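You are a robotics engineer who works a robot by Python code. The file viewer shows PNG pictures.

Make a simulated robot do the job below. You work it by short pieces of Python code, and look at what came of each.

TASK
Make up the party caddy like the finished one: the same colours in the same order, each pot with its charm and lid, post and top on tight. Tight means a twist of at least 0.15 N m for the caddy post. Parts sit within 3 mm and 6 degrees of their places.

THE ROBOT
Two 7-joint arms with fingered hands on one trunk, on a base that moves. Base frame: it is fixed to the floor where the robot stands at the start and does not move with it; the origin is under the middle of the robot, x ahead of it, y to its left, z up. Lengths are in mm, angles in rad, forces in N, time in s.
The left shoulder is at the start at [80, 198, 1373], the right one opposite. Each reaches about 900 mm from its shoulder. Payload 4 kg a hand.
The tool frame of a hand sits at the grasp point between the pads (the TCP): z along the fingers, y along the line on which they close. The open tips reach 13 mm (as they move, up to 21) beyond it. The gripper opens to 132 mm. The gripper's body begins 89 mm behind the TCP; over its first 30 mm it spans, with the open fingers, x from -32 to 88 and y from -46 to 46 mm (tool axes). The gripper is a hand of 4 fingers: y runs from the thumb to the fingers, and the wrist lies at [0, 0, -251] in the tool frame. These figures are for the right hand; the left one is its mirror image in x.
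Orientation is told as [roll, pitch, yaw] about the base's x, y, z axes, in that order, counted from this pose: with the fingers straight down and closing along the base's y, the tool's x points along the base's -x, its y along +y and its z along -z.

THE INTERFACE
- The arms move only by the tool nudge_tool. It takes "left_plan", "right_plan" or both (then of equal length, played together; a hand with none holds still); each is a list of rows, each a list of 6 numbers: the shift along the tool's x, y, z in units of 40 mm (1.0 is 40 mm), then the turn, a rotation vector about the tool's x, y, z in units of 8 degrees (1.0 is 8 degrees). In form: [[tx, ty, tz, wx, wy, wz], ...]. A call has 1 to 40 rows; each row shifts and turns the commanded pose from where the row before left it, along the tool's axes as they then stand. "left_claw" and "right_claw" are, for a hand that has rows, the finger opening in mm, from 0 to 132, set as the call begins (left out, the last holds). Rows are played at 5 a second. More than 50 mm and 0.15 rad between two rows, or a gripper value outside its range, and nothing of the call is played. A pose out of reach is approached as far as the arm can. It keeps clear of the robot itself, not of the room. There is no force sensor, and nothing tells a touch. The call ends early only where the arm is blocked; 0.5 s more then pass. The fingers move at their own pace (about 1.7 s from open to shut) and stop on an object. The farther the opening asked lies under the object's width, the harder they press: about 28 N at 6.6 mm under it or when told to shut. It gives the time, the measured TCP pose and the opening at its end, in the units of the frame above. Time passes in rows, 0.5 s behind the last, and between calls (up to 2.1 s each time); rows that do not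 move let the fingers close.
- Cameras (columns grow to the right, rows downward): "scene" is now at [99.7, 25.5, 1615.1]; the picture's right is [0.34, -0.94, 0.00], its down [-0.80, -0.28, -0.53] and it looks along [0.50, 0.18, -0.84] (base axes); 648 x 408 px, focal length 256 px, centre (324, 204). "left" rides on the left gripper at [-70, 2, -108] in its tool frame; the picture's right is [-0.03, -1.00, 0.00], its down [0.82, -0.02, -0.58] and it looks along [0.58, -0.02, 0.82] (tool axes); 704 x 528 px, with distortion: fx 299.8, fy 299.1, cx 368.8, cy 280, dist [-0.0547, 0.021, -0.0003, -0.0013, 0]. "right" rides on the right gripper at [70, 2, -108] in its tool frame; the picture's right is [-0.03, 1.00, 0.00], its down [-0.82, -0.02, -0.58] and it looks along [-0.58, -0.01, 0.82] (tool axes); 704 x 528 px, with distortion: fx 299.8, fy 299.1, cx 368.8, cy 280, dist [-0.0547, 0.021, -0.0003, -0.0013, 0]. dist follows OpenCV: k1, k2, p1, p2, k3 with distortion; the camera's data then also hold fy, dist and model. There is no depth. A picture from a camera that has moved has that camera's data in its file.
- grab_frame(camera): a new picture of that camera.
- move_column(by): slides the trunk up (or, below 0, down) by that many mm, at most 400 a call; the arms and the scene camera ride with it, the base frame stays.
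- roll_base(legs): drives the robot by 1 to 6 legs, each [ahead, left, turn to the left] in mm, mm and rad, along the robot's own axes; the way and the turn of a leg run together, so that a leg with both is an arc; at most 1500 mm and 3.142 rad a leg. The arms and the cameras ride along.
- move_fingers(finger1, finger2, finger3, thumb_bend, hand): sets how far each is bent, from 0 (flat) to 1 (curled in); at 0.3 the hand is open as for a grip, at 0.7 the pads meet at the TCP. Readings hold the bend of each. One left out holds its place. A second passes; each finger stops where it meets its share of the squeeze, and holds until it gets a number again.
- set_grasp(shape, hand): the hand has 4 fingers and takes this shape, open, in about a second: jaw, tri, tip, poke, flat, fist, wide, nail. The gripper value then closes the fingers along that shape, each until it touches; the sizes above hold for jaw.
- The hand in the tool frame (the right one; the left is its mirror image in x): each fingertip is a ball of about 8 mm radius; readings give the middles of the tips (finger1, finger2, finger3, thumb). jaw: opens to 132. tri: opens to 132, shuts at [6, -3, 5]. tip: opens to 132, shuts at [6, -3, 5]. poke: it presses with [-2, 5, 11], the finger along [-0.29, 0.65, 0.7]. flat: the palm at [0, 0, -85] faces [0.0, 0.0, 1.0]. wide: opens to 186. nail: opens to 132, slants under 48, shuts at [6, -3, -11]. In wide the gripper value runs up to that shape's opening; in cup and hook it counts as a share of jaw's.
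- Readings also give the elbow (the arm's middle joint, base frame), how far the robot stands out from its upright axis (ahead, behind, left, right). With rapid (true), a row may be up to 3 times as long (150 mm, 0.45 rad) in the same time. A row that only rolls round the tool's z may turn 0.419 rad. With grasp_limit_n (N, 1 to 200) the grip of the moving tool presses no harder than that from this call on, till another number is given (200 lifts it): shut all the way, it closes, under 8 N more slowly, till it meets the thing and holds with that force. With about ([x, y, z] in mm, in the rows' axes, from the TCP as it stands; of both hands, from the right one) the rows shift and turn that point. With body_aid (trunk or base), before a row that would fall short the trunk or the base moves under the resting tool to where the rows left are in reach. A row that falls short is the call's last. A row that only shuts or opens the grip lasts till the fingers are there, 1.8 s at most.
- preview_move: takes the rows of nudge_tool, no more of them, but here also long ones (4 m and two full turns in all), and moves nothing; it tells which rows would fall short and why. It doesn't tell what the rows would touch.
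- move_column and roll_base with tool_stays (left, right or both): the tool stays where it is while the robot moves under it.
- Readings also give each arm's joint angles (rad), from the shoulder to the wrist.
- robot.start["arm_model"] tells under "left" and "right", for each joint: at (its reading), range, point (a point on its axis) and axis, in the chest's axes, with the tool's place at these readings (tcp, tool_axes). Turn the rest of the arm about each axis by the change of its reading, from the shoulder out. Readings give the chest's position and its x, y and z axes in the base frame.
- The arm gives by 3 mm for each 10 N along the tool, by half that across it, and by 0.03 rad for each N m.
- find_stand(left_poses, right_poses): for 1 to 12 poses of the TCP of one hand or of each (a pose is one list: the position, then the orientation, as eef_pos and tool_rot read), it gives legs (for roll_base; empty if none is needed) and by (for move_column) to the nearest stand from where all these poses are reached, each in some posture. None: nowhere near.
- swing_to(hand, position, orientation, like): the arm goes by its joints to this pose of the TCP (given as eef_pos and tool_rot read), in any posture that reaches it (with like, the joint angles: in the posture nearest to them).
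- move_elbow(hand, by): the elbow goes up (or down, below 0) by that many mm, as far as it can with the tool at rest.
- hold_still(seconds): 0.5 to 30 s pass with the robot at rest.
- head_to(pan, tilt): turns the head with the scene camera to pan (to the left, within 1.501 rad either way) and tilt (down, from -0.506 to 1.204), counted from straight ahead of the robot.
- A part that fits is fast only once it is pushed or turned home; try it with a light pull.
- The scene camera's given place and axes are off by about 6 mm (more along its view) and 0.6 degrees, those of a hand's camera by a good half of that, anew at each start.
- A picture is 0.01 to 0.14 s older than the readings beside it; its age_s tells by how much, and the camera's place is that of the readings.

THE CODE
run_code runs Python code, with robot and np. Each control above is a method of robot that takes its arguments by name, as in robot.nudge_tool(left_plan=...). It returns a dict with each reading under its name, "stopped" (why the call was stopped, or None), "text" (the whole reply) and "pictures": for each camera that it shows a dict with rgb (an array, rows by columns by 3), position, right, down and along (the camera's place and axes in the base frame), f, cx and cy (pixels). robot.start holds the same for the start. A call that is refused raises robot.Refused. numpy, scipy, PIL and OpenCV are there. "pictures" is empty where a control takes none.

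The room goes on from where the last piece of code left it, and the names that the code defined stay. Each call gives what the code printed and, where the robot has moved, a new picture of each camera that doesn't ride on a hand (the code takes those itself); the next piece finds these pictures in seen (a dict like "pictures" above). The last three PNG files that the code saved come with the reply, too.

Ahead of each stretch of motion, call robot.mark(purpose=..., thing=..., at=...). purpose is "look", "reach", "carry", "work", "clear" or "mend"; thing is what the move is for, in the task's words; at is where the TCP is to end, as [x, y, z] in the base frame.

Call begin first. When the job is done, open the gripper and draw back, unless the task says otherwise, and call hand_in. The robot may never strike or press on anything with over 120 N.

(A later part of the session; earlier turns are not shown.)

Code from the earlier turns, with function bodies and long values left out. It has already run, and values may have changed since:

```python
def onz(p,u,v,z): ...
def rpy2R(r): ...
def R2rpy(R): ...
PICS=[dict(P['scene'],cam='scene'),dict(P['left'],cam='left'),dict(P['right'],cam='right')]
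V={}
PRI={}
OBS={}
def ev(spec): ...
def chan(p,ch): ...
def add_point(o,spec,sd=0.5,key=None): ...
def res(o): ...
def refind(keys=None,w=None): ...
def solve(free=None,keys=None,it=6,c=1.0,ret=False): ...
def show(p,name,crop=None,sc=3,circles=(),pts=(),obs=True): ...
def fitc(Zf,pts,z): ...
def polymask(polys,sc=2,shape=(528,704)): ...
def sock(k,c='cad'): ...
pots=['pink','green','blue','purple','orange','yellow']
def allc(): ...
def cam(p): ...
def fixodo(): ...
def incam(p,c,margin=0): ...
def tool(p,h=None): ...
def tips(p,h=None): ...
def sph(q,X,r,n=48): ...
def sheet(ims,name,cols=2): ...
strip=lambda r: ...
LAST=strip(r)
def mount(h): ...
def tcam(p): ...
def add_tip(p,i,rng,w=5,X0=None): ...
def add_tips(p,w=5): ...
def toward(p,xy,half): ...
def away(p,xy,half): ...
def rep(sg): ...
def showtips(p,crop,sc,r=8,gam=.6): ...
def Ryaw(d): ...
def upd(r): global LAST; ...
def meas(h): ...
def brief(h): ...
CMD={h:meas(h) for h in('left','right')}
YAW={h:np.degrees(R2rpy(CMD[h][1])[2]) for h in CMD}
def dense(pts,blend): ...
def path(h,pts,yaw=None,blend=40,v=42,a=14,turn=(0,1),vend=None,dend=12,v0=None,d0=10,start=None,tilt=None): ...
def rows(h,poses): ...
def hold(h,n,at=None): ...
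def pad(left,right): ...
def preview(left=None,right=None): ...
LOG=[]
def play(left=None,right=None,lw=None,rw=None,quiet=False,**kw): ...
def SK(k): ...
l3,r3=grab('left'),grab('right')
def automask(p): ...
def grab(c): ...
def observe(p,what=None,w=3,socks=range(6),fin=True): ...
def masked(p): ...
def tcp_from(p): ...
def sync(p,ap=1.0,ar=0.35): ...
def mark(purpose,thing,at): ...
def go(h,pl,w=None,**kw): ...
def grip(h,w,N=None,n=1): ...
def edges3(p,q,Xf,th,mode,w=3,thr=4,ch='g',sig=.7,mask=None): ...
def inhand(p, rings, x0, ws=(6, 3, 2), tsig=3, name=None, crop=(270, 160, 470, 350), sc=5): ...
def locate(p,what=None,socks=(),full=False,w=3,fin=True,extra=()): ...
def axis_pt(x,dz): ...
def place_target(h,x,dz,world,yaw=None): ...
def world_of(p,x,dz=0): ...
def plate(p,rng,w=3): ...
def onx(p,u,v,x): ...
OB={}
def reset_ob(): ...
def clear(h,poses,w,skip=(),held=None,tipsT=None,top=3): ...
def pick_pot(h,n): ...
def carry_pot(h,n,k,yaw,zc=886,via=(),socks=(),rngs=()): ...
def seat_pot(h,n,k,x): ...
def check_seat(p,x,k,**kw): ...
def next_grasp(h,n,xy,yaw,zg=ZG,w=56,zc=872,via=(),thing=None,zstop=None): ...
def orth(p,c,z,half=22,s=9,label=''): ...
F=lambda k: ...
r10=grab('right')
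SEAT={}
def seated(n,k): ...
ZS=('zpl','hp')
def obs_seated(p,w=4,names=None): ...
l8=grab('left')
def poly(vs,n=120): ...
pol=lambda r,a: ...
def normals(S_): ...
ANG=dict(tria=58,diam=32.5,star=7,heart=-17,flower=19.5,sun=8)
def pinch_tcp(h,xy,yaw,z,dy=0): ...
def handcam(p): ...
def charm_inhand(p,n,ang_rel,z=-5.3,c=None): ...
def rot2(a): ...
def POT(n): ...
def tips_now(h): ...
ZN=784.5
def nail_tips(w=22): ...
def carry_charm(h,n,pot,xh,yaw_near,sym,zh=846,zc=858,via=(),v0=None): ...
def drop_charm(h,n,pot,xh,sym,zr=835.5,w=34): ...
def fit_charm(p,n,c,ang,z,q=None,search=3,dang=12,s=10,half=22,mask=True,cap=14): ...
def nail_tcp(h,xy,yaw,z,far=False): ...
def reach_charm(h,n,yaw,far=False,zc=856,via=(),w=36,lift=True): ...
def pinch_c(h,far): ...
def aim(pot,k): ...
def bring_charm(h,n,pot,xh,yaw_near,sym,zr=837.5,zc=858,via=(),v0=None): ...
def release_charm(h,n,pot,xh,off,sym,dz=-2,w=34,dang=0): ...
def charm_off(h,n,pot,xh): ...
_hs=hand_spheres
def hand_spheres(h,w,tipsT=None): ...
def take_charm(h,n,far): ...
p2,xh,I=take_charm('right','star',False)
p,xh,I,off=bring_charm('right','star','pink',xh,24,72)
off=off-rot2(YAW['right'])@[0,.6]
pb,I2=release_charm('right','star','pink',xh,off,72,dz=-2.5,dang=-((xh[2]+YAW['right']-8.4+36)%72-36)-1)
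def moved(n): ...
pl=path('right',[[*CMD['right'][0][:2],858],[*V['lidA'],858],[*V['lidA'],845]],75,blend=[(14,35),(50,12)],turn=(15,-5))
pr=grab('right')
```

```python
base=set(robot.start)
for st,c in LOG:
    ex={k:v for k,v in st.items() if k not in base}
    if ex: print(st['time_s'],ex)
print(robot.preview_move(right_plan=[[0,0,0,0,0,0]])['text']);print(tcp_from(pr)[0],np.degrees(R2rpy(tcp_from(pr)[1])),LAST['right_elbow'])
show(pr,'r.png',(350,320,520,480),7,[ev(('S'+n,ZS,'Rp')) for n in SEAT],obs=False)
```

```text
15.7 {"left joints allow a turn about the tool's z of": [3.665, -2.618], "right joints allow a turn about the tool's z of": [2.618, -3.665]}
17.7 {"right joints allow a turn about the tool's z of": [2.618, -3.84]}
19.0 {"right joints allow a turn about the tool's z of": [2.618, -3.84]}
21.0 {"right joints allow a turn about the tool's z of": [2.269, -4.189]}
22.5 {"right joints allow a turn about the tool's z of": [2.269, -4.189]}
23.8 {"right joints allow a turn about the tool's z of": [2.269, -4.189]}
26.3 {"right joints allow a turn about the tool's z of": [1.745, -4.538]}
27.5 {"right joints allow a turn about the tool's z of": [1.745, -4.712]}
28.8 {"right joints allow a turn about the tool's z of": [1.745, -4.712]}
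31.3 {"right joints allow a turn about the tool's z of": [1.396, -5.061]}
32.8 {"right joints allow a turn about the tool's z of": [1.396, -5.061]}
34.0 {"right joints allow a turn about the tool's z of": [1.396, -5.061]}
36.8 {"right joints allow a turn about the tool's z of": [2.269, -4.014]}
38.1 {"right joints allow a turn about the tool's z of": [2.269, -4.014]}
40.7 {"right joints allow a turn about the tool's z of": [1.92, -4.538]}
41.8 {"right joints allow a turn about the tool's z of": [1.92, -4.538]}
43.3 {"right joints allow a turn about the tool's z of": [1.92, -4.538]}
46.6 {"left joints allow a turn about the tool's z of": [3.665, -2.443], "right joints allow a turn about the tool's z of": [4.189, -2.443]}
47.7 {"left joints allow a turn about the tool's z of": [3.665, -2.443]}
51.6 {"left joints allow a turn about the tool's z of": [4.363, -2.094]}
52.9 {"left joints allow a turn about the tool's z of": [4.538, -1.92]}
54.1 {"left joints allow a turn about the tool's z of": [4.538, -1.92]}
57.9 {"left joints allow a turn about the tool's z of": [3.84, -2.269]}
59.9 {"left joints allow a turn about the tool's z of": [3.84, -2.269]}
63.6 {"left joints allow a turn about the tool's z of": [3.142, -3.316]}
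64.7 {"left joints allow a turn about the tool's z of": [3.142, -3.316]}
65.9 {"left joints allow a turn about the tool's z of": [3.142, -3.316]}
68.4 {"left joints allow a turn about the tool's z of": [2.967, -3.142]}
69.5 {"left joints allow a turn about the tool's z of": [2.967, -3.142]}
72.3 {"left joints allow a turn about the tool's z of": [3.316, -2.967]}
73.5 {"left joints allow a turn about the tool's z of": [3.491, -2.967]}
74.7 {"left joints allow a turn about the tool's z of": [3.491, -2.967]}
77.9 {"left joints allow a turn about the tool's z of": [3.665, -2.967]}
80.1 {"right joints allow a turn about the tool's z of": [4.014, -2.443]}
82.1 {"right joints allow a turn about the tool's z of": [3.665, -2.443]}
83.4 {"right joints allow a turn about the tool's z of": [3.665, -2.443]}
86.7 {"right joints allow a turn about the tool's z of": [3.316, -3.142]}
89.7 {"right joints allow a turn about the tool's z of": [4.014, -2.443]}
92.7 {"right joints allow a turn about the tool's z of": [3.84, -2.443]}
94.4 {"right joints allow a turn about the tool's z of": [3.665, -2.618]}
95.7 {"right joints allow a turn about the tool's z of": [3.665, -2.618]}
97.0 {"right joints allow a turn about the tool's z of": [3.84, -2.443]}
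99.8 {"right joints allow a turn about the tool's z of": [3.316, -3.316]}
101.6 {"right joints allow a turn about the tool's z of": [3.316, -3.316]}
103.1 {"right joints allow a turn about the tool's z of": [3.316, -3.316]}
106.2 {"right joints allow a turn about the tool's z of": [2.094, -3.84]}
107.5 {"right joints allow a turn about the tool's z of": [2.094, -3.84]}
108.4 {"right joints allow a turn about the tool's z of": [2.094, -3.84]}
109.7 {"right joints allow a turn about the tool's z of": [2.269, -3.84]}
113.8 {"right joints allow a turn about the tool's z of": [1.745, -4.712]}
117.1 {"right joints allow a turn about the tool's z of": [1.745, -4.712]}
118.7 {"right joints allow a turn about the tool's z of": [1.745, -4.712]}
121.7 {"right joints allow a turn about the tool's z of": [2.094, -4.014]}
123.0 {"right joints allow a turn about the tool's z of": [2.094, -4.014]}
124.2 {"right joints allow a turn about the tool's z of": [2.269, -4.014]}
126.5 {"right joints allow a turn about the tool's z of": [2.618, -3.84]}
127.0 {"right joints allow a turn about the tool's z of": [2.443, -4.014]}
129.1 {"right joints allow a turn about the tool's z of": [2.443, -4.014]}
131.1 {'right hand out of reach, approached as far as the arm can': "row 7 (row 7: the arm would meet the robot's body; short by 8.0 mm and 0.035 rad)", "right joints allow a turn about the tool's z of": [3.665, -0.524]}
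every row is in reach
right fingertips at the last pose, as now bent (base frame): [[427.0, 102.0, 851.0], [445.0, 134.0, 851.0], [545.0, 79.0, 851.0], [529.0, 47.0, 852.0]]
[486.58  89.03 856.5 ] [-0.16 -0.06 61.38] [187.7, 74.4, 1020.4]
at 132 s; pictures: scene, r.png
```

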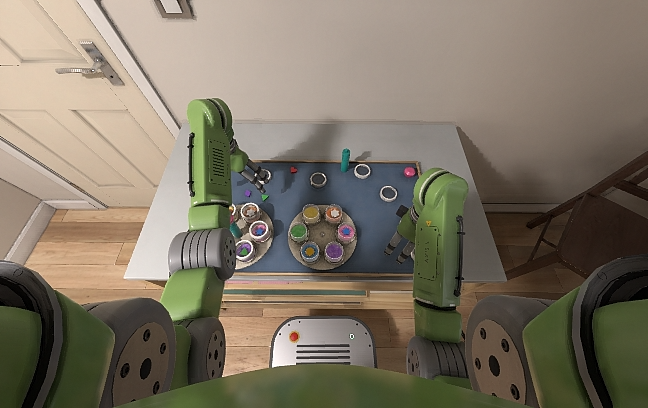

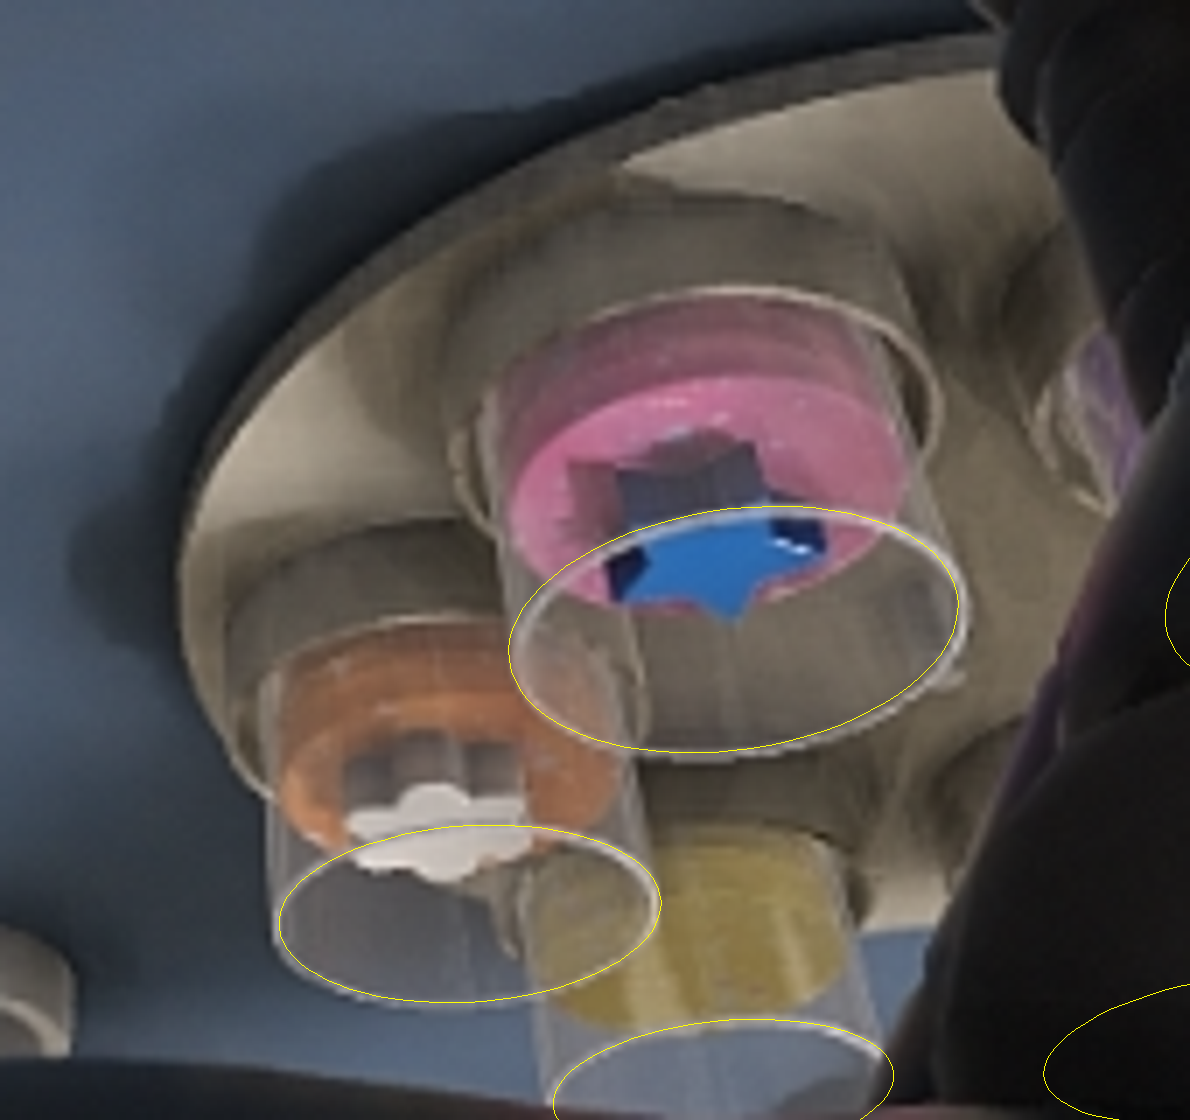

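```python
CMD['right']=(np.array([486.5,89.4,856.7]),rpy2R(np.radians([-.2,0,61.45])));YAW['right']=61.45
V['Spink']-=[.5,-1.5]
_play=play
def play(left=None,right=None,lw=None,rw=None,quiet=False,**kw):
    pl=pad(left,right);A={h+'_plan':rows(h,x) for h,x in pl.items()}
    if max(np.abs(a).max() for a in A.values())>1e-6:
        rr=robot.preview_move(**A)
        if 'every row is in reach' not in rr['text']: print(rr['text']);raise RuntimeError('preview')
    r=_play(left,right,lw,rw,quiet,**kw)
    bad={k:v for k,v in strip(r).items() if k not in base and 'allow a turn' not in k}
    if bad: print(bad);raise RuntimeError('short')
    return r
def hand_spheres(h,w,tipsT=None):
    if tipsT is None or tipsT[0][2]>-5: return _hs(h,w,tipsT)
    out=[]
    for x,y,z in tipsT:
        s=np.sign(y);yt=abs(y);J1=np.array([x,s*(yt+19.5),-21]);J2=np.array([x,s*(yt+29),-51]);J3=np.array([x,s*36,-85])
        for (A,ra),(B,rb) in(((np.array([x,y,z]),8),(J1,9.2)),((J1,9.5),(J2,12)),((J2,12),(J3,12))):
            for t in np.linspace(0,1,5): out.append([*(A+(B-A)*t),ra+(rb-ra)*t])
    return np.r_[np.array(out),_hs(h,w)[60:]]
# tray rim as a chain of small posts
ea=np.array([np.cos(np.radians(8.43)),np.sin(np.radians(8.43))]);eb=np.array([-ea[1],ea[0]]);c0=np.array([424.6,-25.5])
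def rim_clear(h,poses,w,tipsT=None):
    S_=hand_spheres(h,w,tipsT);P_=[(p,R) for p,R,_ in poses] if isinstance(poses,list) else [poses]
    X=np.concatenate([S_[:,:3]@R.T+p for p,R in P_]);r=np.tile(S_[:,3],len(P_));a=(X[:,:2]-c0)@ea;b=(X[:,:2]-c0)@eb
    dh=np.min([a,400-a,b,704-b],0);dv=X[:,2]-801
    return round(float((np.where((dh>0)&(dv>0),np.hypot(dh,dv),np.maximum(dh,dv))-r).min()),1)
for yaw in(-175,-180.5,-186):
    print(yaw,clear('left',(nail_tcp('left',V['diam'],yaw,ZN+1),Ryaw(yaw)),27,tipsT=nail_tips(27),top=4))
for yaw in(-152.2,):
    print('tri',yaw,clear('left',(nail_tcp('left',V['tria'],yaw,ZN+1),Ryaw(yaw)),36,tipsT=nail_tips(36),top=4,skip=['diam']))
for yaw in np.arange(-296,-100,15):
  print('heart',yaw,[(clear('left',(nail_tcp('left',V['heart'],yaw,ZN+1,far),Ryaw(yaw)),36,tipsT=nail_tips(36),top=1,skip=['heart']),rim_clear('left',(nail_tcp('left',V['heart'],yaw,ZN+1,far),Ryaw(yaw)),36,nail_tips(36))) for far in(False,True)])
```

```text
-175 [('lidF', -0.5), ('diam', -0.5), ('tria', 2.9), ('fin0', 35.5)]
-180.5 [('diam', -0.5), ('lidF', 2.1), ('tria', 2.1), ('finplate', 35.0)]
-186 [('diam', -0.5), ('tria', 1.9), ('lidF', 5.0), ('finplate', 32.3)]
tri -152.2 [('tria', 4.0), ('finplate', 9.5), ('lidF', 13.6), ('fin5', 21.6)]
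heart -296 [([('lidE', 25.3)], -2.3), ([('lidF', 12.1)], -10.3)]
heart -281 [([('lidE', 29.7)], -4.0), ([('lidF', 17.4)], -8.1)]
heart -266 [([('lidE', 21.3)], -5.5), ([('lidF', 28.1)], -5.9)]
heart -251 [([('lidE', 11.0)], -7.9), ([('lidF', 36.6)], -5.1)]
heart -236 [([('lidE', 5.3)], -9.5), ([('lidF', 32.6)], -3.9)]
heart -221 [([('lidE', 7.8)], -10.3), ([('lidF', 22.8)], -0.1)]
heart -206 [([('lidE', 17.5)], -10.3), ([('lidF', 14.0)], 7.9)]
heart -191 [([('lidE', 17.0)], -10.3), ([('lidF', 12.3)], 18.1)]
heart -176 [([('lidE', 20.9)], -5.0), ([('lidE', 12.0)], 29.6)]
heart -161 [([('lidF', 23.7)], -8.0), ([('lidE', 5.5)], 24.8)]
heart -146 [([('lidF', 23.7)], -10.3), ([('lidE', 7.1)], 13.7)]
heart -131 [([('lidF', 14.7)], -10.3), ([('lidE', 16.1)], 4.3)]
heart -116 [([('lidF', 12.1)], -10.3), ([('lidE', 25.3)], -2.3)]
heart -101 [([('lidF', 17.4)], -8.1), ([('lidE', 29.7)], -4.0)]
at 132 s; pictures: none, as the robot has not moved
```

```python
CMD['left']=(CMD['left'][0]+[0,-.3,-1.2],CMD['left'][1])
T=nail_tcp('left',V['diam'],-183,812);mark('reach','diamond charm',nail_tcp('left',V['diam'],-183,ZN))
go('left',path('left',[T],-183,v=7,a=3),28)
p=grab('left');locate(p);sync(p);print(tips_now('left'))
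T=nail_tcp('left',V['diam'],-183,ZN)
go('left',path('left',[T+[0,0,12],T],blend=5,v=10,a=6,vend=4,dend=6))
p=grab('left');locate(p);print(tcp_from(p)[0]-T)
p2,xh,I=take_charm('left','diam',False);I.save('s.png')
sheet([show(q_,None,(250,150,490,350),3.3) for q_ in(p,p2)],'l.png')
```

```text
left t=134.5 pos [618.4 588.3 812.8] err [ 1.17 -0.46  0.8 ] rpy [ -0.06   0.17 177.27] rerr [ 0.05 -0.17  0.27] w 27.8 q [0.09 0.15 0.81 0.79 2.38 2.18 0.51] chest z 1276.0
   tips [[-17.8, 21.3, -10.7], [17.4, 20.5, -10.7], [18.4, -21.1, -11.1], [-17.3, -23.3, -11.1]]
pic 60 corr [-0.01  0.98 -0.76 -0.94 -0.13  0.9 ] +- [0.13 0.28 0.16] n 102 med|r| 0.09
sync left seen-cmd [ 0.27 -0.64  0.63] read-cmd [ 1.17 -0.46  0.8 ] rot [ 0.01 -0.16  0.26]
[[-17.44  21.03 -10.39]
 [ 18.61  21.2  -10.35]
 [ 18.48 -20.85 -10.35]
 [-17.68 -23.01 -10.38]]
left t=135.7 pos [617.6 587.9 785.8] err [ 0.37 -0.86  1.3 ] rpy [  0.06   0.17 177.27] rerr [-0.07 -0.17  0.27] w 27.9 q [0.09 0.18 0.73 0.79 2.44 2.08 0.56] chest z 1276.0
   tips [[-17.3, 22.4, -11.5], [18.4, 21.8, -11.3], [18.2, -21.6, -10.8], [-17.7, -21.3, -10.9]]
pic 61 corr [ 0.41 -0.28 -0.14  0.83  1.07 -0.76] +- [0.21 0.23 0.15] n 72 med|r| 0.07
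[ 0.98 -0.08  0.91]
left t=137.2 pos [617.6 588.  785.6] err [ 0.37 -0.76  1.1 ] rpy [ -0.06   0.17 177.27] rerr [ 0.05 -0.17  0.27] w 10.0 q [0.09 0.18 0.73 0.79 2.44 2.08 0.56] chest z 1276.0
   tips [[-17.9, 14.8, -10.8], [18.9, 6.9, -11.4], [18.2, -8.4, -11.1], [-18.7, -16.5, -11.2]]
left t=139.0 pos [618.1 587.3 801.2] err [ 0.87 -1.46 -1.3 ] rpy [ -0.06   0.17 177.27] rerr [ 0.05 -0.17  0.27] w 6.5 q [0.09 0.16 0.78 0.8  2.4  2.15 0.53] chest z 1276.0
   tips [[-18.6, 14.0, -11.1], [17.6, 6.5, -11.9], [17.8, -6.3, -12.4], [-18.5, -14.8, -11.3]]
charm diam p 62 [ 18.56   0.01 214.28] q 0.66
at 139 s; pictures: scene, s.png, l.png
```

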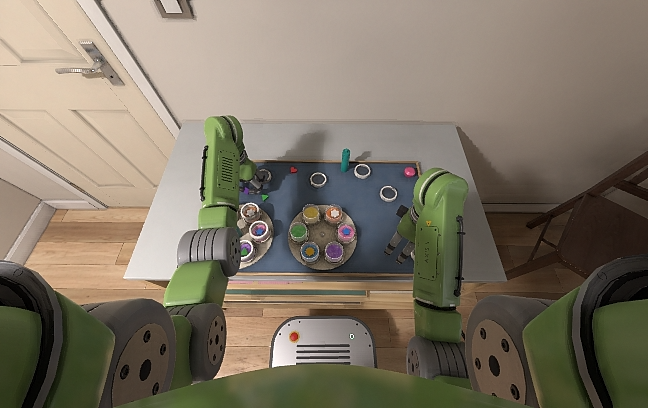

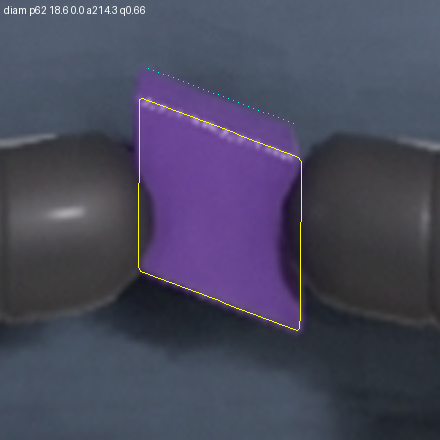

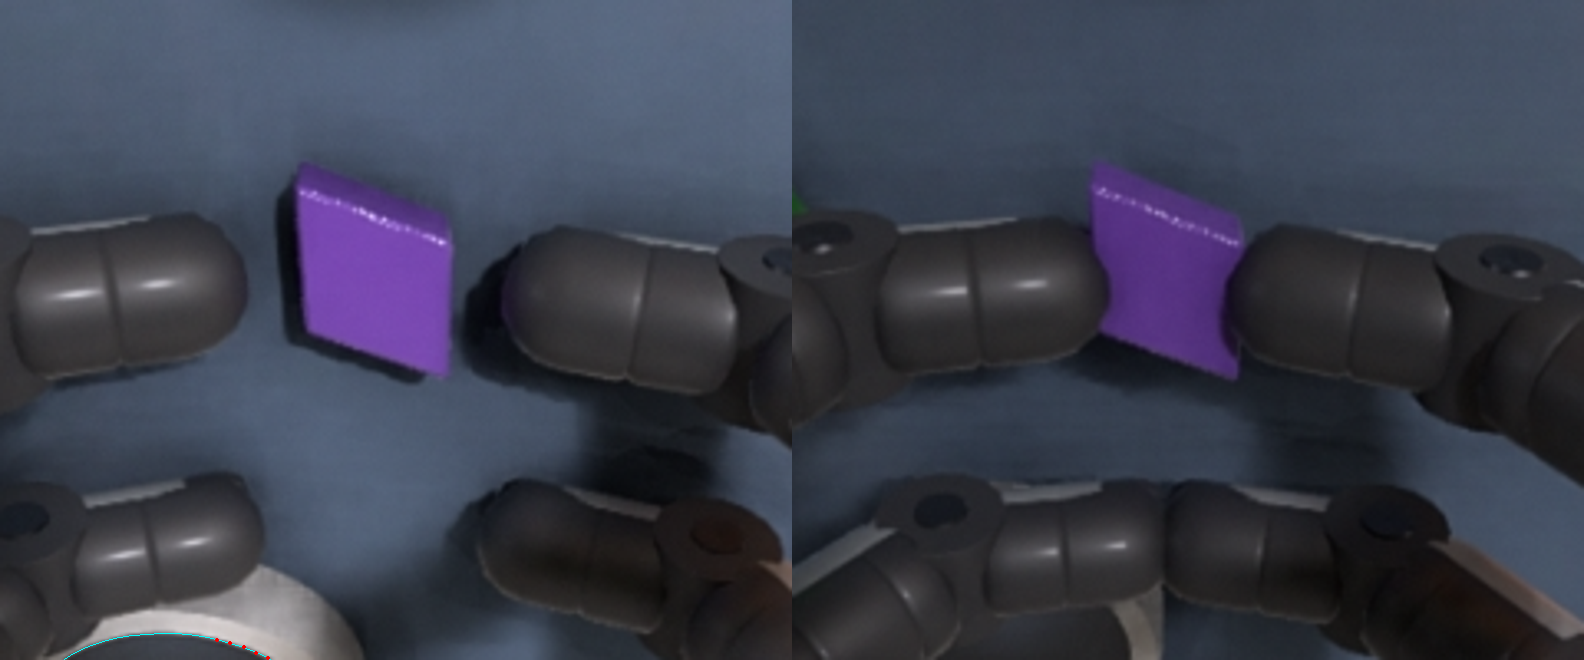

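```python
def deliver(h,n,pot,xh,yaw_near,sym,w=34,bias=(0,0),via=()):
    p,xh,I,off=bring_charm(h,n,pot,xh,yaw_near,sym,zr=838.5,via=via)
    dz=835.8-tcp_from(p)[0][2];off=off-rot2(YAW[h])@np.array(bias,float)
    pb,I2=release_charm(h,n,pot,xh,off,sym,dz=float(np.clip(dz,-4,0)),w=w,dang=-((xh[2]+YAW[h]-8.4+sym/2)%sym-sym/2))
    return pb,I,I2
pb,I,I2=deliver('left','diam','green',xh,-206,180,w=26,bias=(0,.5))
sheet([I,I2],'s.png');show(pb,'l.png',(200,100,540,350),4)
```

```text
[('green', 5.5), ('yellow', 9.5), ('lidF', 10.9)] yaw -205.87846831467417
left t=142.0 pos [494.4 380.1 836.2] err [-0.29 -1.   -2.3 ] rpy [ -0.17   0.11 154.35] rerr [ 0.1  -0.18  0.23] w 6.4 q [-0.4  -0.46  1.17  1.19  2.21  2.43  0.43] chest z 1279.1
   tips [[-18.6, 14.0, -11.1], [17.6, 6.5, -11.9], [17.8, -6.3, -12.4], [-18.5, -14.8, -11.3]]
charm diam p 63 [ 18.1    0.1  215.62] q 0.66
pic 63 corr [-0.29 -0.55  0.31  4.5  -0.4  -0.74] +- [0.11 0.15 0.08] n 278 med|r| 0.61
tcp-cmd [ 1.   -1.11 -1.18] charm off [ 1.35 -1.5 ] angle 1.3367294588805407
left t=142.5 pos [493.  380.4 835.1] err [-0.12 -1.75 -1.88] rpy [ -0.23   0.11 152.81] rerr [ 0.15 -0.21  0.02] w 6.4 q [-0.4  -0.47  1.17  1.19  2.21  2.42  0.41] chest z 1279.1
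   tips [[-18.6, 14.0, -11.1], [17.6, 6.5, -11.9], [17.8, -6.3, -12.4], [-18.5, -14.8, -11.3]]
pic 64 corr [-1.66  0.15 -1.06  0.32  1.59 -2.52] +- [0.09 0.12 0.06] n 323 med|r| 0.16
before release [-0.9  -0.36] 836.0487421836136
left t=144.0 pos [493.1 380.4 835.2] err [-0.02 -1.75 -1.78] rpy [ -0.23   0.11 152.81] rerr [ 0.15 -0.21  0.02] w 25.6 q [-0.4  -0.47  1.17  1.19  2.21  2.42  0.41] chest z 1279.1
   tips [[-17.9, 21.0, -10.8], [18.0, 21.3, -11.2], [17.7, -22.1, -10.3], [-18.1, -21.3, -10.6]]
pic 65 corr [-1.44 -0.1  -0.79  0.18  0.13 -0.67] +- [0.09 0.11 0.06] n 374 med|r| 0.17
tcp-cmd [ 0.18 -1.4  -1.1 ]
charm diam p 65 [480.13 388.97   5.2 ] q 0.73
LANDED [ 2.14 -0.22] -3.203683414198948
at 144 s; pictures: scene, s.png, l.png
```

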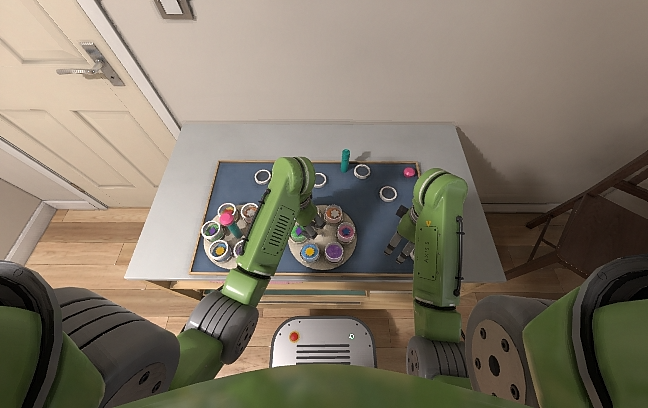

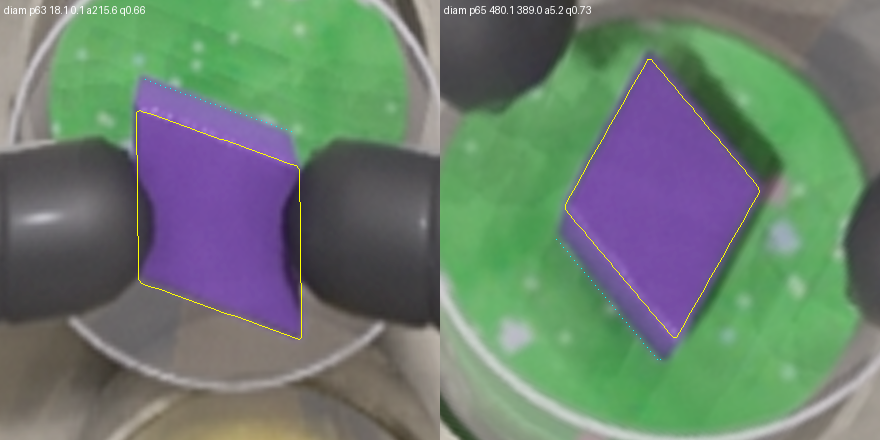

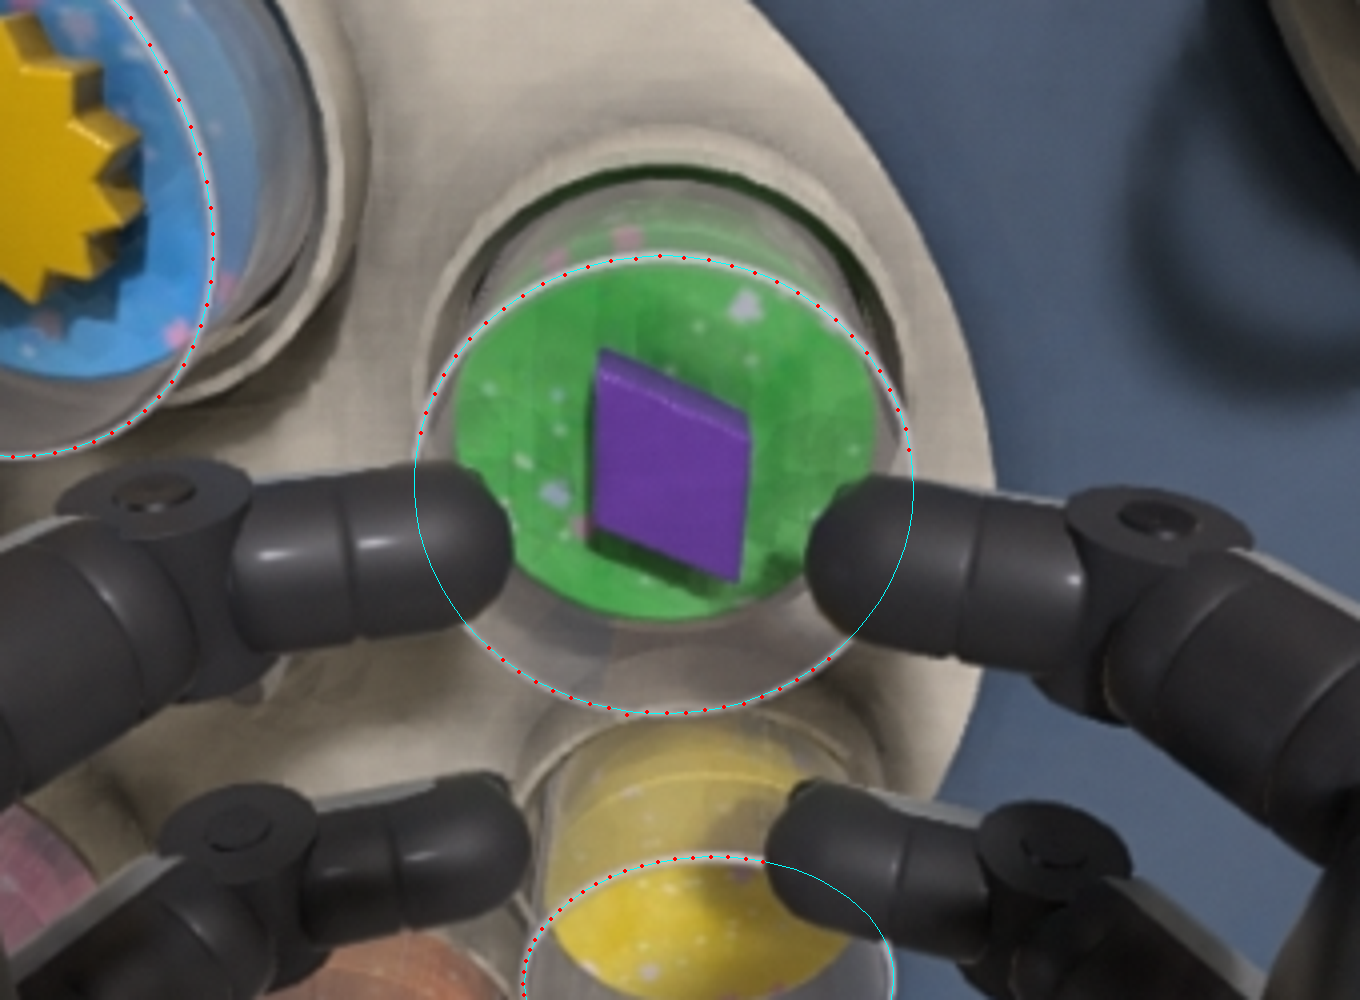

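```python
def locate(p,what=None,socks=(),full=False,w=4,fin=True,extra=()):
    n='p%d'%p['id'];cam(p);PRI[n]=(np.zeros(6),np.array([.8]*3+[2.]*3))
    ks=observe(p,what,w=w,socks=socks,fin=fin)+list(extra)
    solve([n],ks,it=3,c=3);refind(ks,w=4);solve([n],ks,it=3,c=2);refind(ks,w=2);sg=solve([n],ks,it=3)
    rr=np.concatenate([res(OBS[k])*OBS[k]['sd'] for k in ks])
    print('pic',p['id'],'corr',V[n],'+-',sg[n][:3],'n',len(rr),'med|r|',np.median(abs(rr)).round(2))
    return ks
for i in(63,): locate(PICS[i],extra=obs_seated(PICS[i]))
CMD['left']=(CMD['left'][0]+[.4,-.7,-.4],CMD['left'][1])
def reach_charm(h,n,yaw,far=False,zc=856,via=(),w=36,shift=(0,0)):
    T=nail_tcp(h,V[n]+rot2(ANG[n])@np.array(shift,float),yaw,ZN,far);mark('reach',n+' charm',T)
    pts=[[*CMD[h][0][:2],zc]]+[[*v_,zc] for v_ in via]+[[*T[:2],zc],T]
    pl=path(h,pts,yaw,blend=[(14,35)]+[80]*len(via)+[(60,40)],turn=(15,-35),v=40,a=12,vend=5,dend=9)
    c=clear(h,pl,w,tipsT=nail_tips(w),top=4);print(c,rim_clear(h,pl,w,nail_tips(w)));assert [v_ for k_,v_ in c if k_!=n and k_ not in pots][0]>4 and rim_clear(h,pl,w,nail_tips(w))>4
    go(h,pl,w)
    p=grab(h);locate(p);t=tcp_from(p)[0];print('tcp',t,t-CMD[h][0]);return p
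p=reach_charm('left','tria',-152.2,w=32,shift=rot2(240)@[3.3,0])
xh,I=charm_inhand(p,'tria',ANG['tria']-YAW['left'],z=10.5,c=np.array([18,-3.3]));I.save('s.png');show(p,'l.png',(250,150,490,350),4)
```

```text
pic 63 corr [-0.73 -2.14 -0.68  0.34 -0.19 -0.77] +- [0.08 0.11 0.05] n 400 med|r| 0.17
[('tria', -1.3), ('green', 3.6), ('yellow', 9.9), ('finplate', 11.2)] 91.8
left t=146.9 pos [608.8 537.7 785.1] err [-1.76  1.52  0.6 ] rpy [   0.11    0.17 -152.23] rerr [-0.02 -0.21 -0.04] w 29.9 q [-0.01  0.13  0.64  0.98  2.38  2.17  1.14] chest z 1279.2
   tips [[-18.6, 24.0, -11.4], [18.8, 22.4, -11.1], [17.8, -24.0, -10.6], [-18.2, -24.9, -10.8]]
pic 66 corr [-0.33  0.02  0.16  0.12 -0.28  0.13] +- [0.32 0.3  0.5 ] n 72 med|r| 0.07
tcp [609.28 537.08 785.51] [-1.28  0.9   1.01]
charm tria p 66 [ 17.32  -1.28 209.71] q 0.81
at 147 s; pictures: scene, s.png, l.png
```

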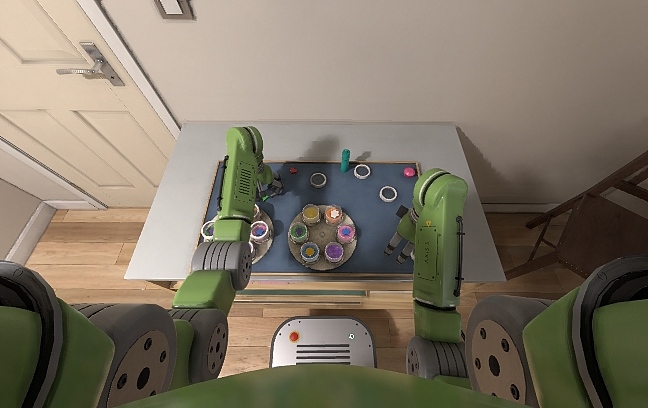

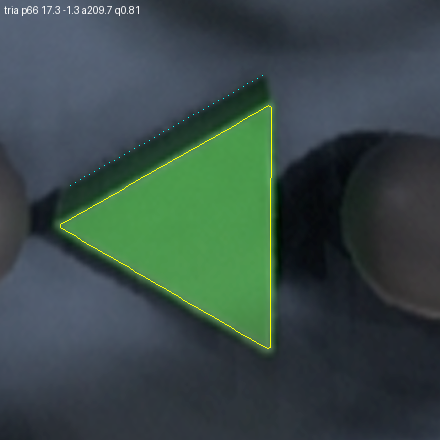

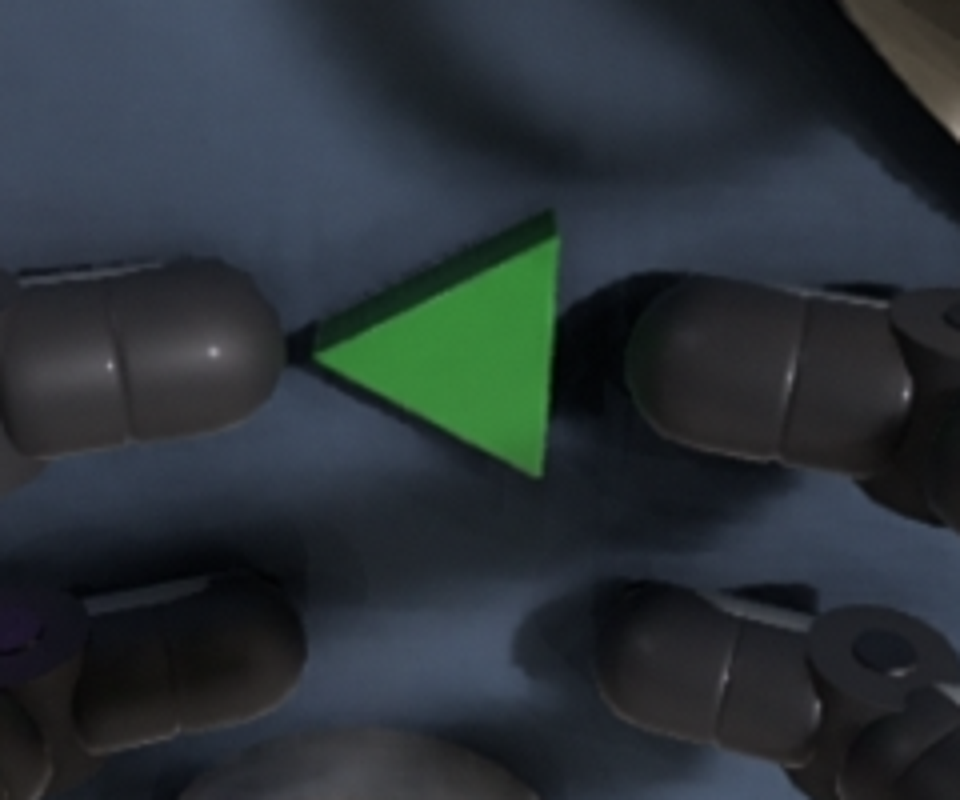

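```python
grip('left',0,5,n=4)
mark('carry','triangle charm into the purple pot',[*POT('purple'),836])
go('left',path('left',[CMD['left'][0]+[0,0,18]],v=7,a=5))
p=grab('left');xh,I=charm_inhand(p,'tria',210,z=10.5,c=np.array([18,-3.3]));I.save('s.png');show(p,'l.png',(250,150,490,350),4)
```

```text
left t=148.2 pos [608.6 537.5 784.9] err [-1.96  1.32  0.4 ] rpy [   0.      0.23 -152.35] rerr [ 0.11 -0.2  -0.15] w 13.4 q [-0.01  0.13  0.64  0.98  2.38  2.17  1.14] chest z 1279.1
   tips [[-18.2, 18.6, -11.4], [17.9, 8.1, -11.0], [17.8, -8.0, -10.9], [-18.1, -20.5, -11.0]]
left t=149.5 pos [610.3 536.3 801.1] err [-0.26  0.12 -1.4 ] rpy [   0.11    0.23 -152.35] rerr [ 0.01 -0.26 -0.15] w 0.2 q [-0.01  0.12  0.69  0.98  2.34  2.24  1.1 ] chest z 1279.1
   tips [[-17.2, 7.5, -9.9], [17.7, 6.0, -10.9], [18.0, -7.3, -9.8], [-18.2, -6.4, -10.9]]
charm tria p 67 [ 19.15  -5.26 205.88] q 0.42
at 150 s; pictures: scene, s.png, l.png
```

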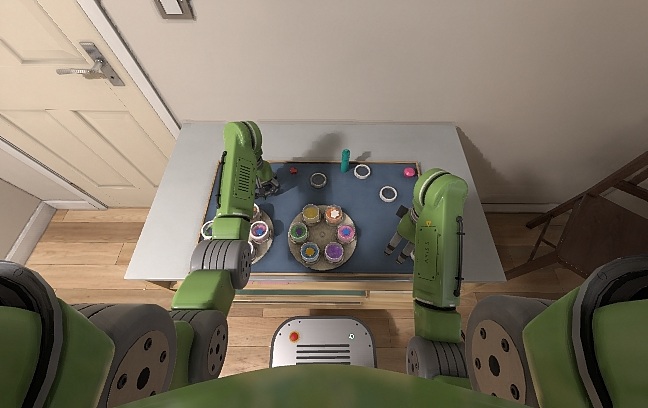

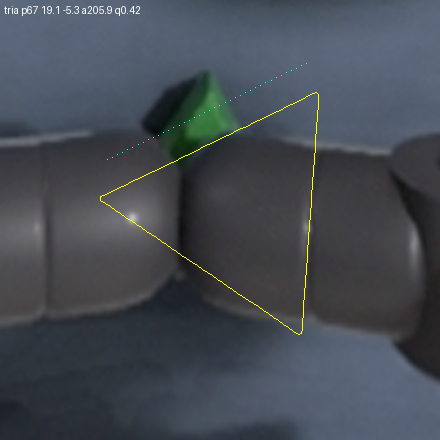

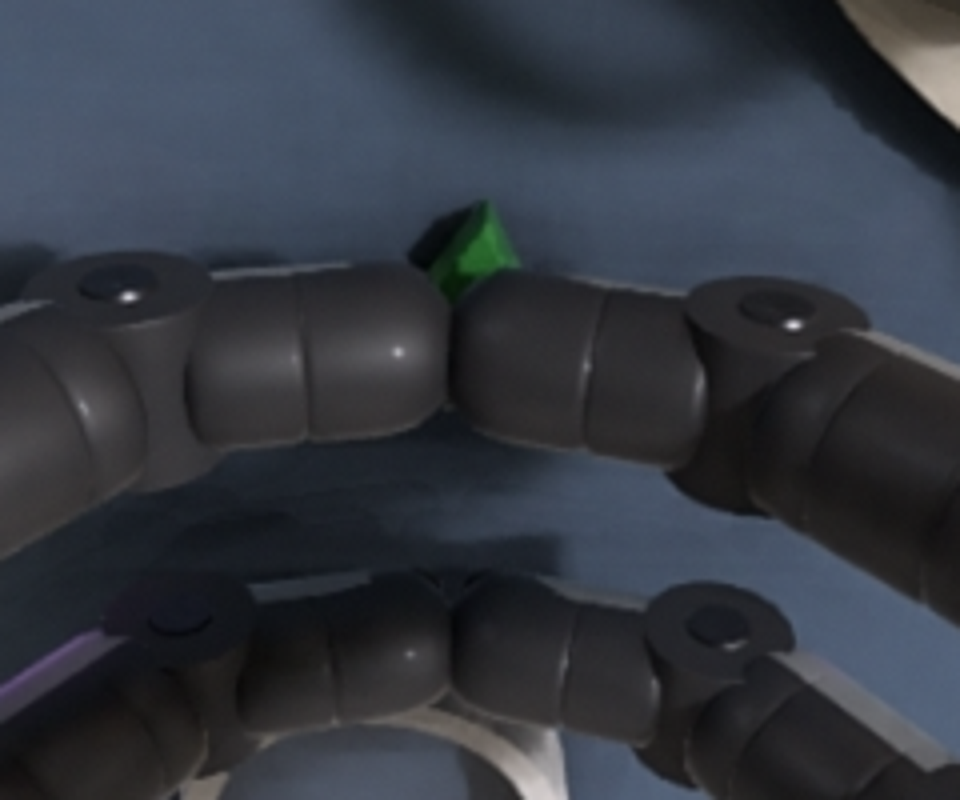

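```python
mark('mend','triangle charm',CMD['left'][0])
grip('left',34)
p=grab('left');locate(p);sync(p)
x,I=fit_charm(p,'tria',V['tria'],0,796,search=7.5,dang=60);I.save('s.png');show(p,'l.png',(250,130,490,330),4)
```

```text
left t=150.7 pos [610.3 536.4 801. ] err [-0.26  0.22 -1.5 ] rpy [   0.11    0.23 -152.35] rerr [ 0.01 -0.26 -0.15] w 31.6 q [-0.01  0.12  0.69  0.98  2.34  2.24  1.1 ] chest z 1279.1
   tips [[-18.1, 24.8, -10.0], [17.9, 25.3, -9.8], [18.5, -25.5, -10.8], [-18.1, -26.0, -10.1]]
pic 68 corr [ 0.42  0.27 -0.17 -0.44  0.48 -0.1 ] +- [0.34 0.32 0.53] n 72 med|r| 0.05
sync left seen-cmd [-0.56  0.41  0.16] read-cmd [-0.26  0.22 -1.5 ] rot [ 0.01 -0.22 -0.07]
charm tria p 68 [600.61 533.26 -36.73] q 0.89
at 151 s; pictures: scene, s.png, l.png
```

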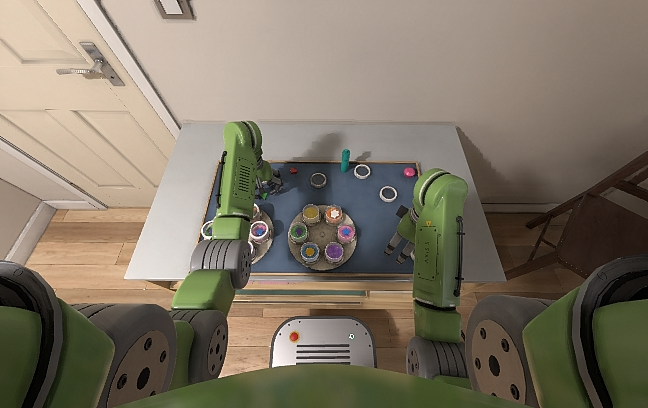

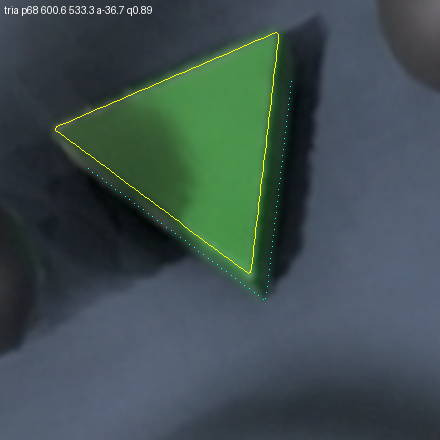

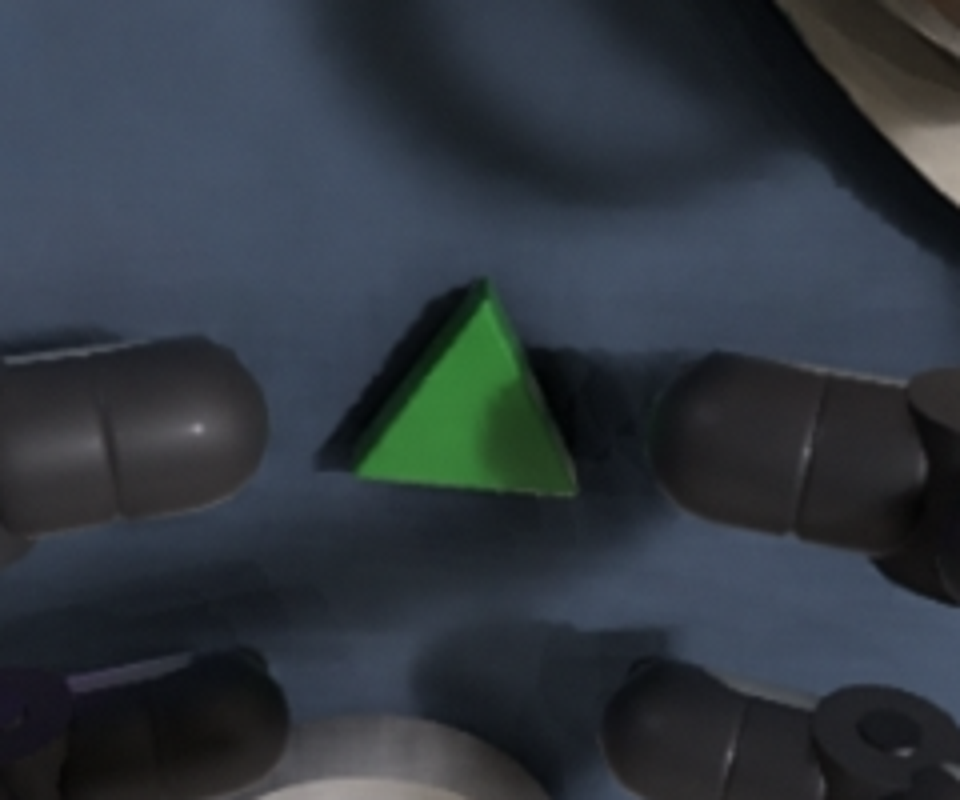

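```python
V['tria']=x[:2].copy();ANG['tria']=x[2];OB['tria']=(*V['tria'],14,796)
yaw=-186.7;c_=V['tria']+3.5*np.array([np.cos(np.radians(83.3)),np.sin(np.radians(83.3))])
T=nail_tcp('left',c_,yaw,789.5,True)
pl=path('left',[[*T[:2],803],T],yaw,blend=(25,8),turn=(0,-10),vend=5,dend=8)
print(clear('left',pl,32,tipsT=nail_tips(32),top=5),clear('left',(T-[0,0,4],Ryaw(yaw)),32,tipsT=nail_tips(32),top=5))
assert clear('left',pl,32,tipsT=nail_tips(32),skip=['tria'])[0][1]>2
go('left',pl,30)
p=grab('left');locate(p,extra=obs_seated(p));t=tcp_from(p)[0];print(t-T)
xh,I=charm_inhand(p,'tria',ANG['tria']-yaw,z=796-t[2],c=np.array([-18,3.5]));I.save('s.png');showtips(p,(280,220,460,350),7).save('l.png')
```

```text
[('tria', -0.1), ('finplate', 5.0), ('lidF', 18.2), ('fin5', 19.0), ('fintop', 27.0)] [('tria', -1.5), ('finplate', 4.2), ('fin5', 19.0), ('fintop', 27.0), ('fin0', 29.4)]
left t=152.9 pos [582.9 539.9 789.6] err [-0.25  1.07  0.1 ] rpy [ -0.46  -0.17 173.55] rerr [0.48 0.12 0.25] w 30.9 q [ 0.01 -0.01  0.79  1.    2.35  2.21  0.51] chest z 1279.1
   tips [[-18.2, 22.8, -10.1], [17.9, 22.7, -10.7], [18.8, -23.2, -10.3], [-17.5, -22.2, -9.7]]
pic 69 corr [ 0.36 -0.78 -0.13  0.2   0.61 -0.81] +- [0.26 0.15 0.27] n 92 med|r| 0.05
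[-0.31  1.12  0.6 ]
charm tria p 69 [-18.29   4.43 150.34] q 0.74
at 153 s; pictures: scene, s.png, l.png
```

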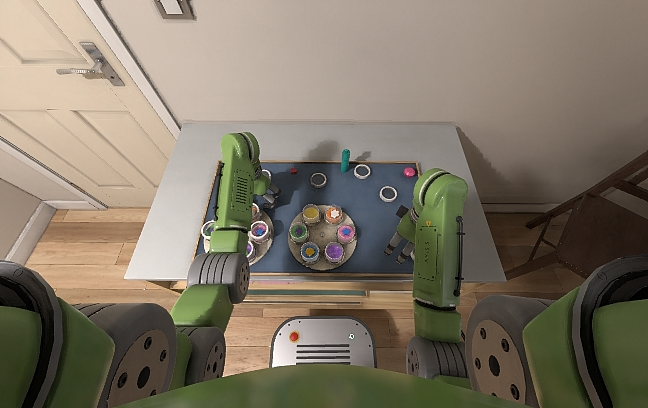

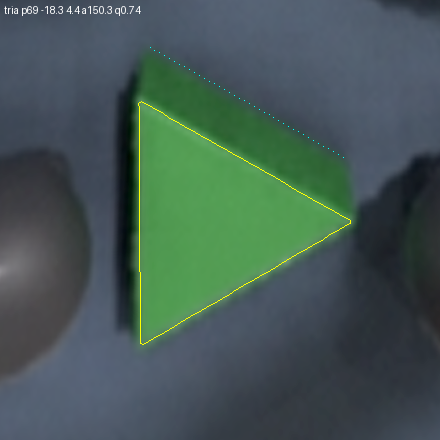

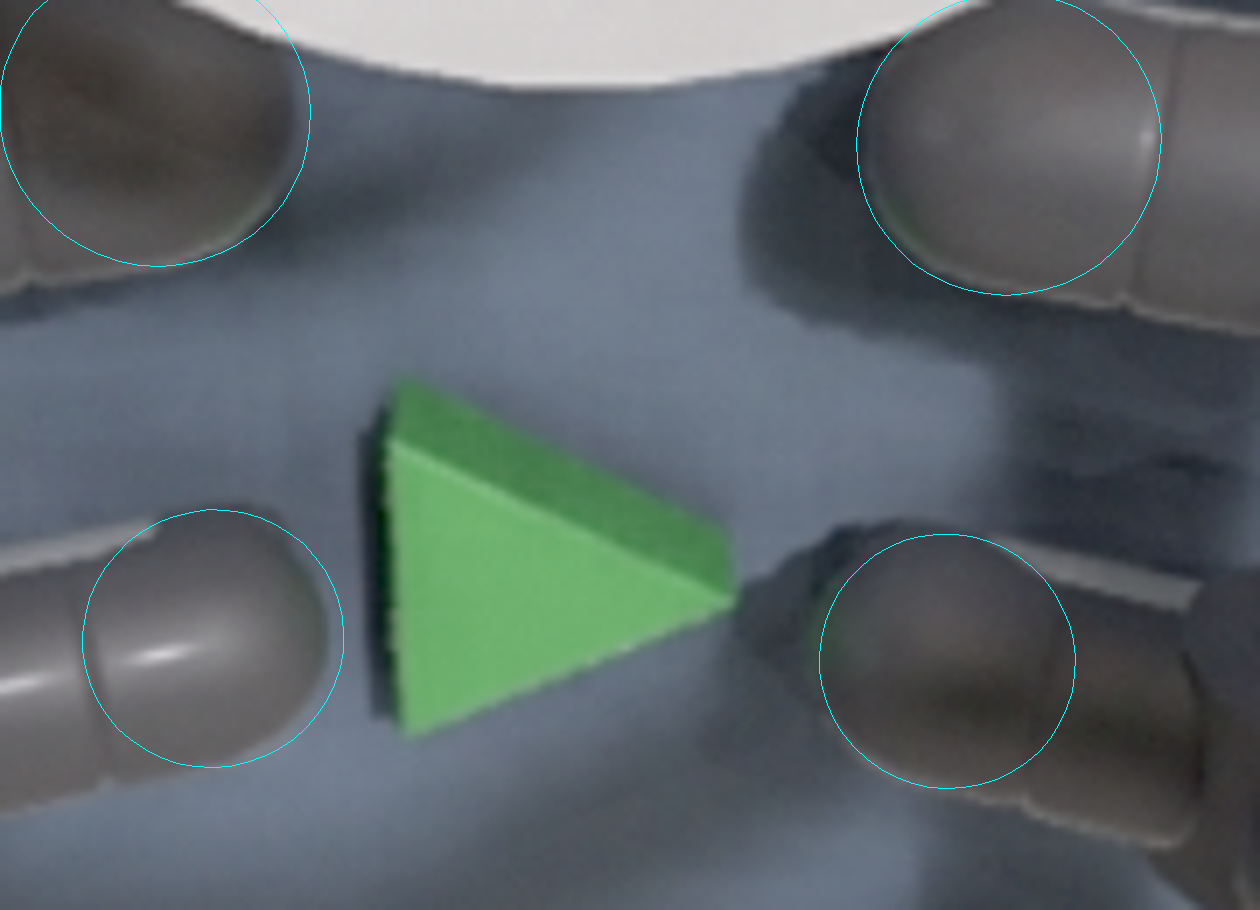

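```python
d=rot2(YAW['left'])@[-.3,.9]
go('left',path('left',[CMD['left'][0]+[d[0],d[1],-4.9]],v=3,a=4))
pa=grab('left')
grip('left',0,3,n=7)
p=grab('left');xh,I=charm_inhand(p,'tria',150,z=10.6,c=np.array([-18,3.5]));I.save('s.png')
sheet([showtips(q_,(280,220,460,350),4.5) for q_ in(pa,p)],'l.png')
```

```text
left t=153.5 pos [583.  538.4 784.3] err [-0.34  0.5  -0.3 ] rpy [ -0.46  -0.11 173.55] rerr [0.47 0.06 0.25] w 30.9 q [ 0.   -0.01  0.78  1.    2.36  2.19  0.52] chest z 1279.2
   tips [[-17.8, 22.6, -11.1], [17.5, 22.9, -10.9], [18.8, -23.2, -10.3], [-17.5, -22.2, -9.7]]
left t=155.4 pos [583.  538.2 784.2] err [-0.34  0.3  -0.4 ] rpy [ -0.46  -0.17 173.55] rerr [0.48 0.12 0.25] w 7.1 q [ 0.   -0.01  0.78  0.99  2.36  2.2   0.52] chest z 1279.2
   tips [[-17.6, 4.7, -9.7], [17.6, 19.2, -11.1], [18.2, -19.1, -11.2], [-18.2, -9.1, -10.4]]
charm tria p 71 [-17.4   4.2 151.4] q 0.74
at 155 s; pictures: scene, s.png, l.png
```

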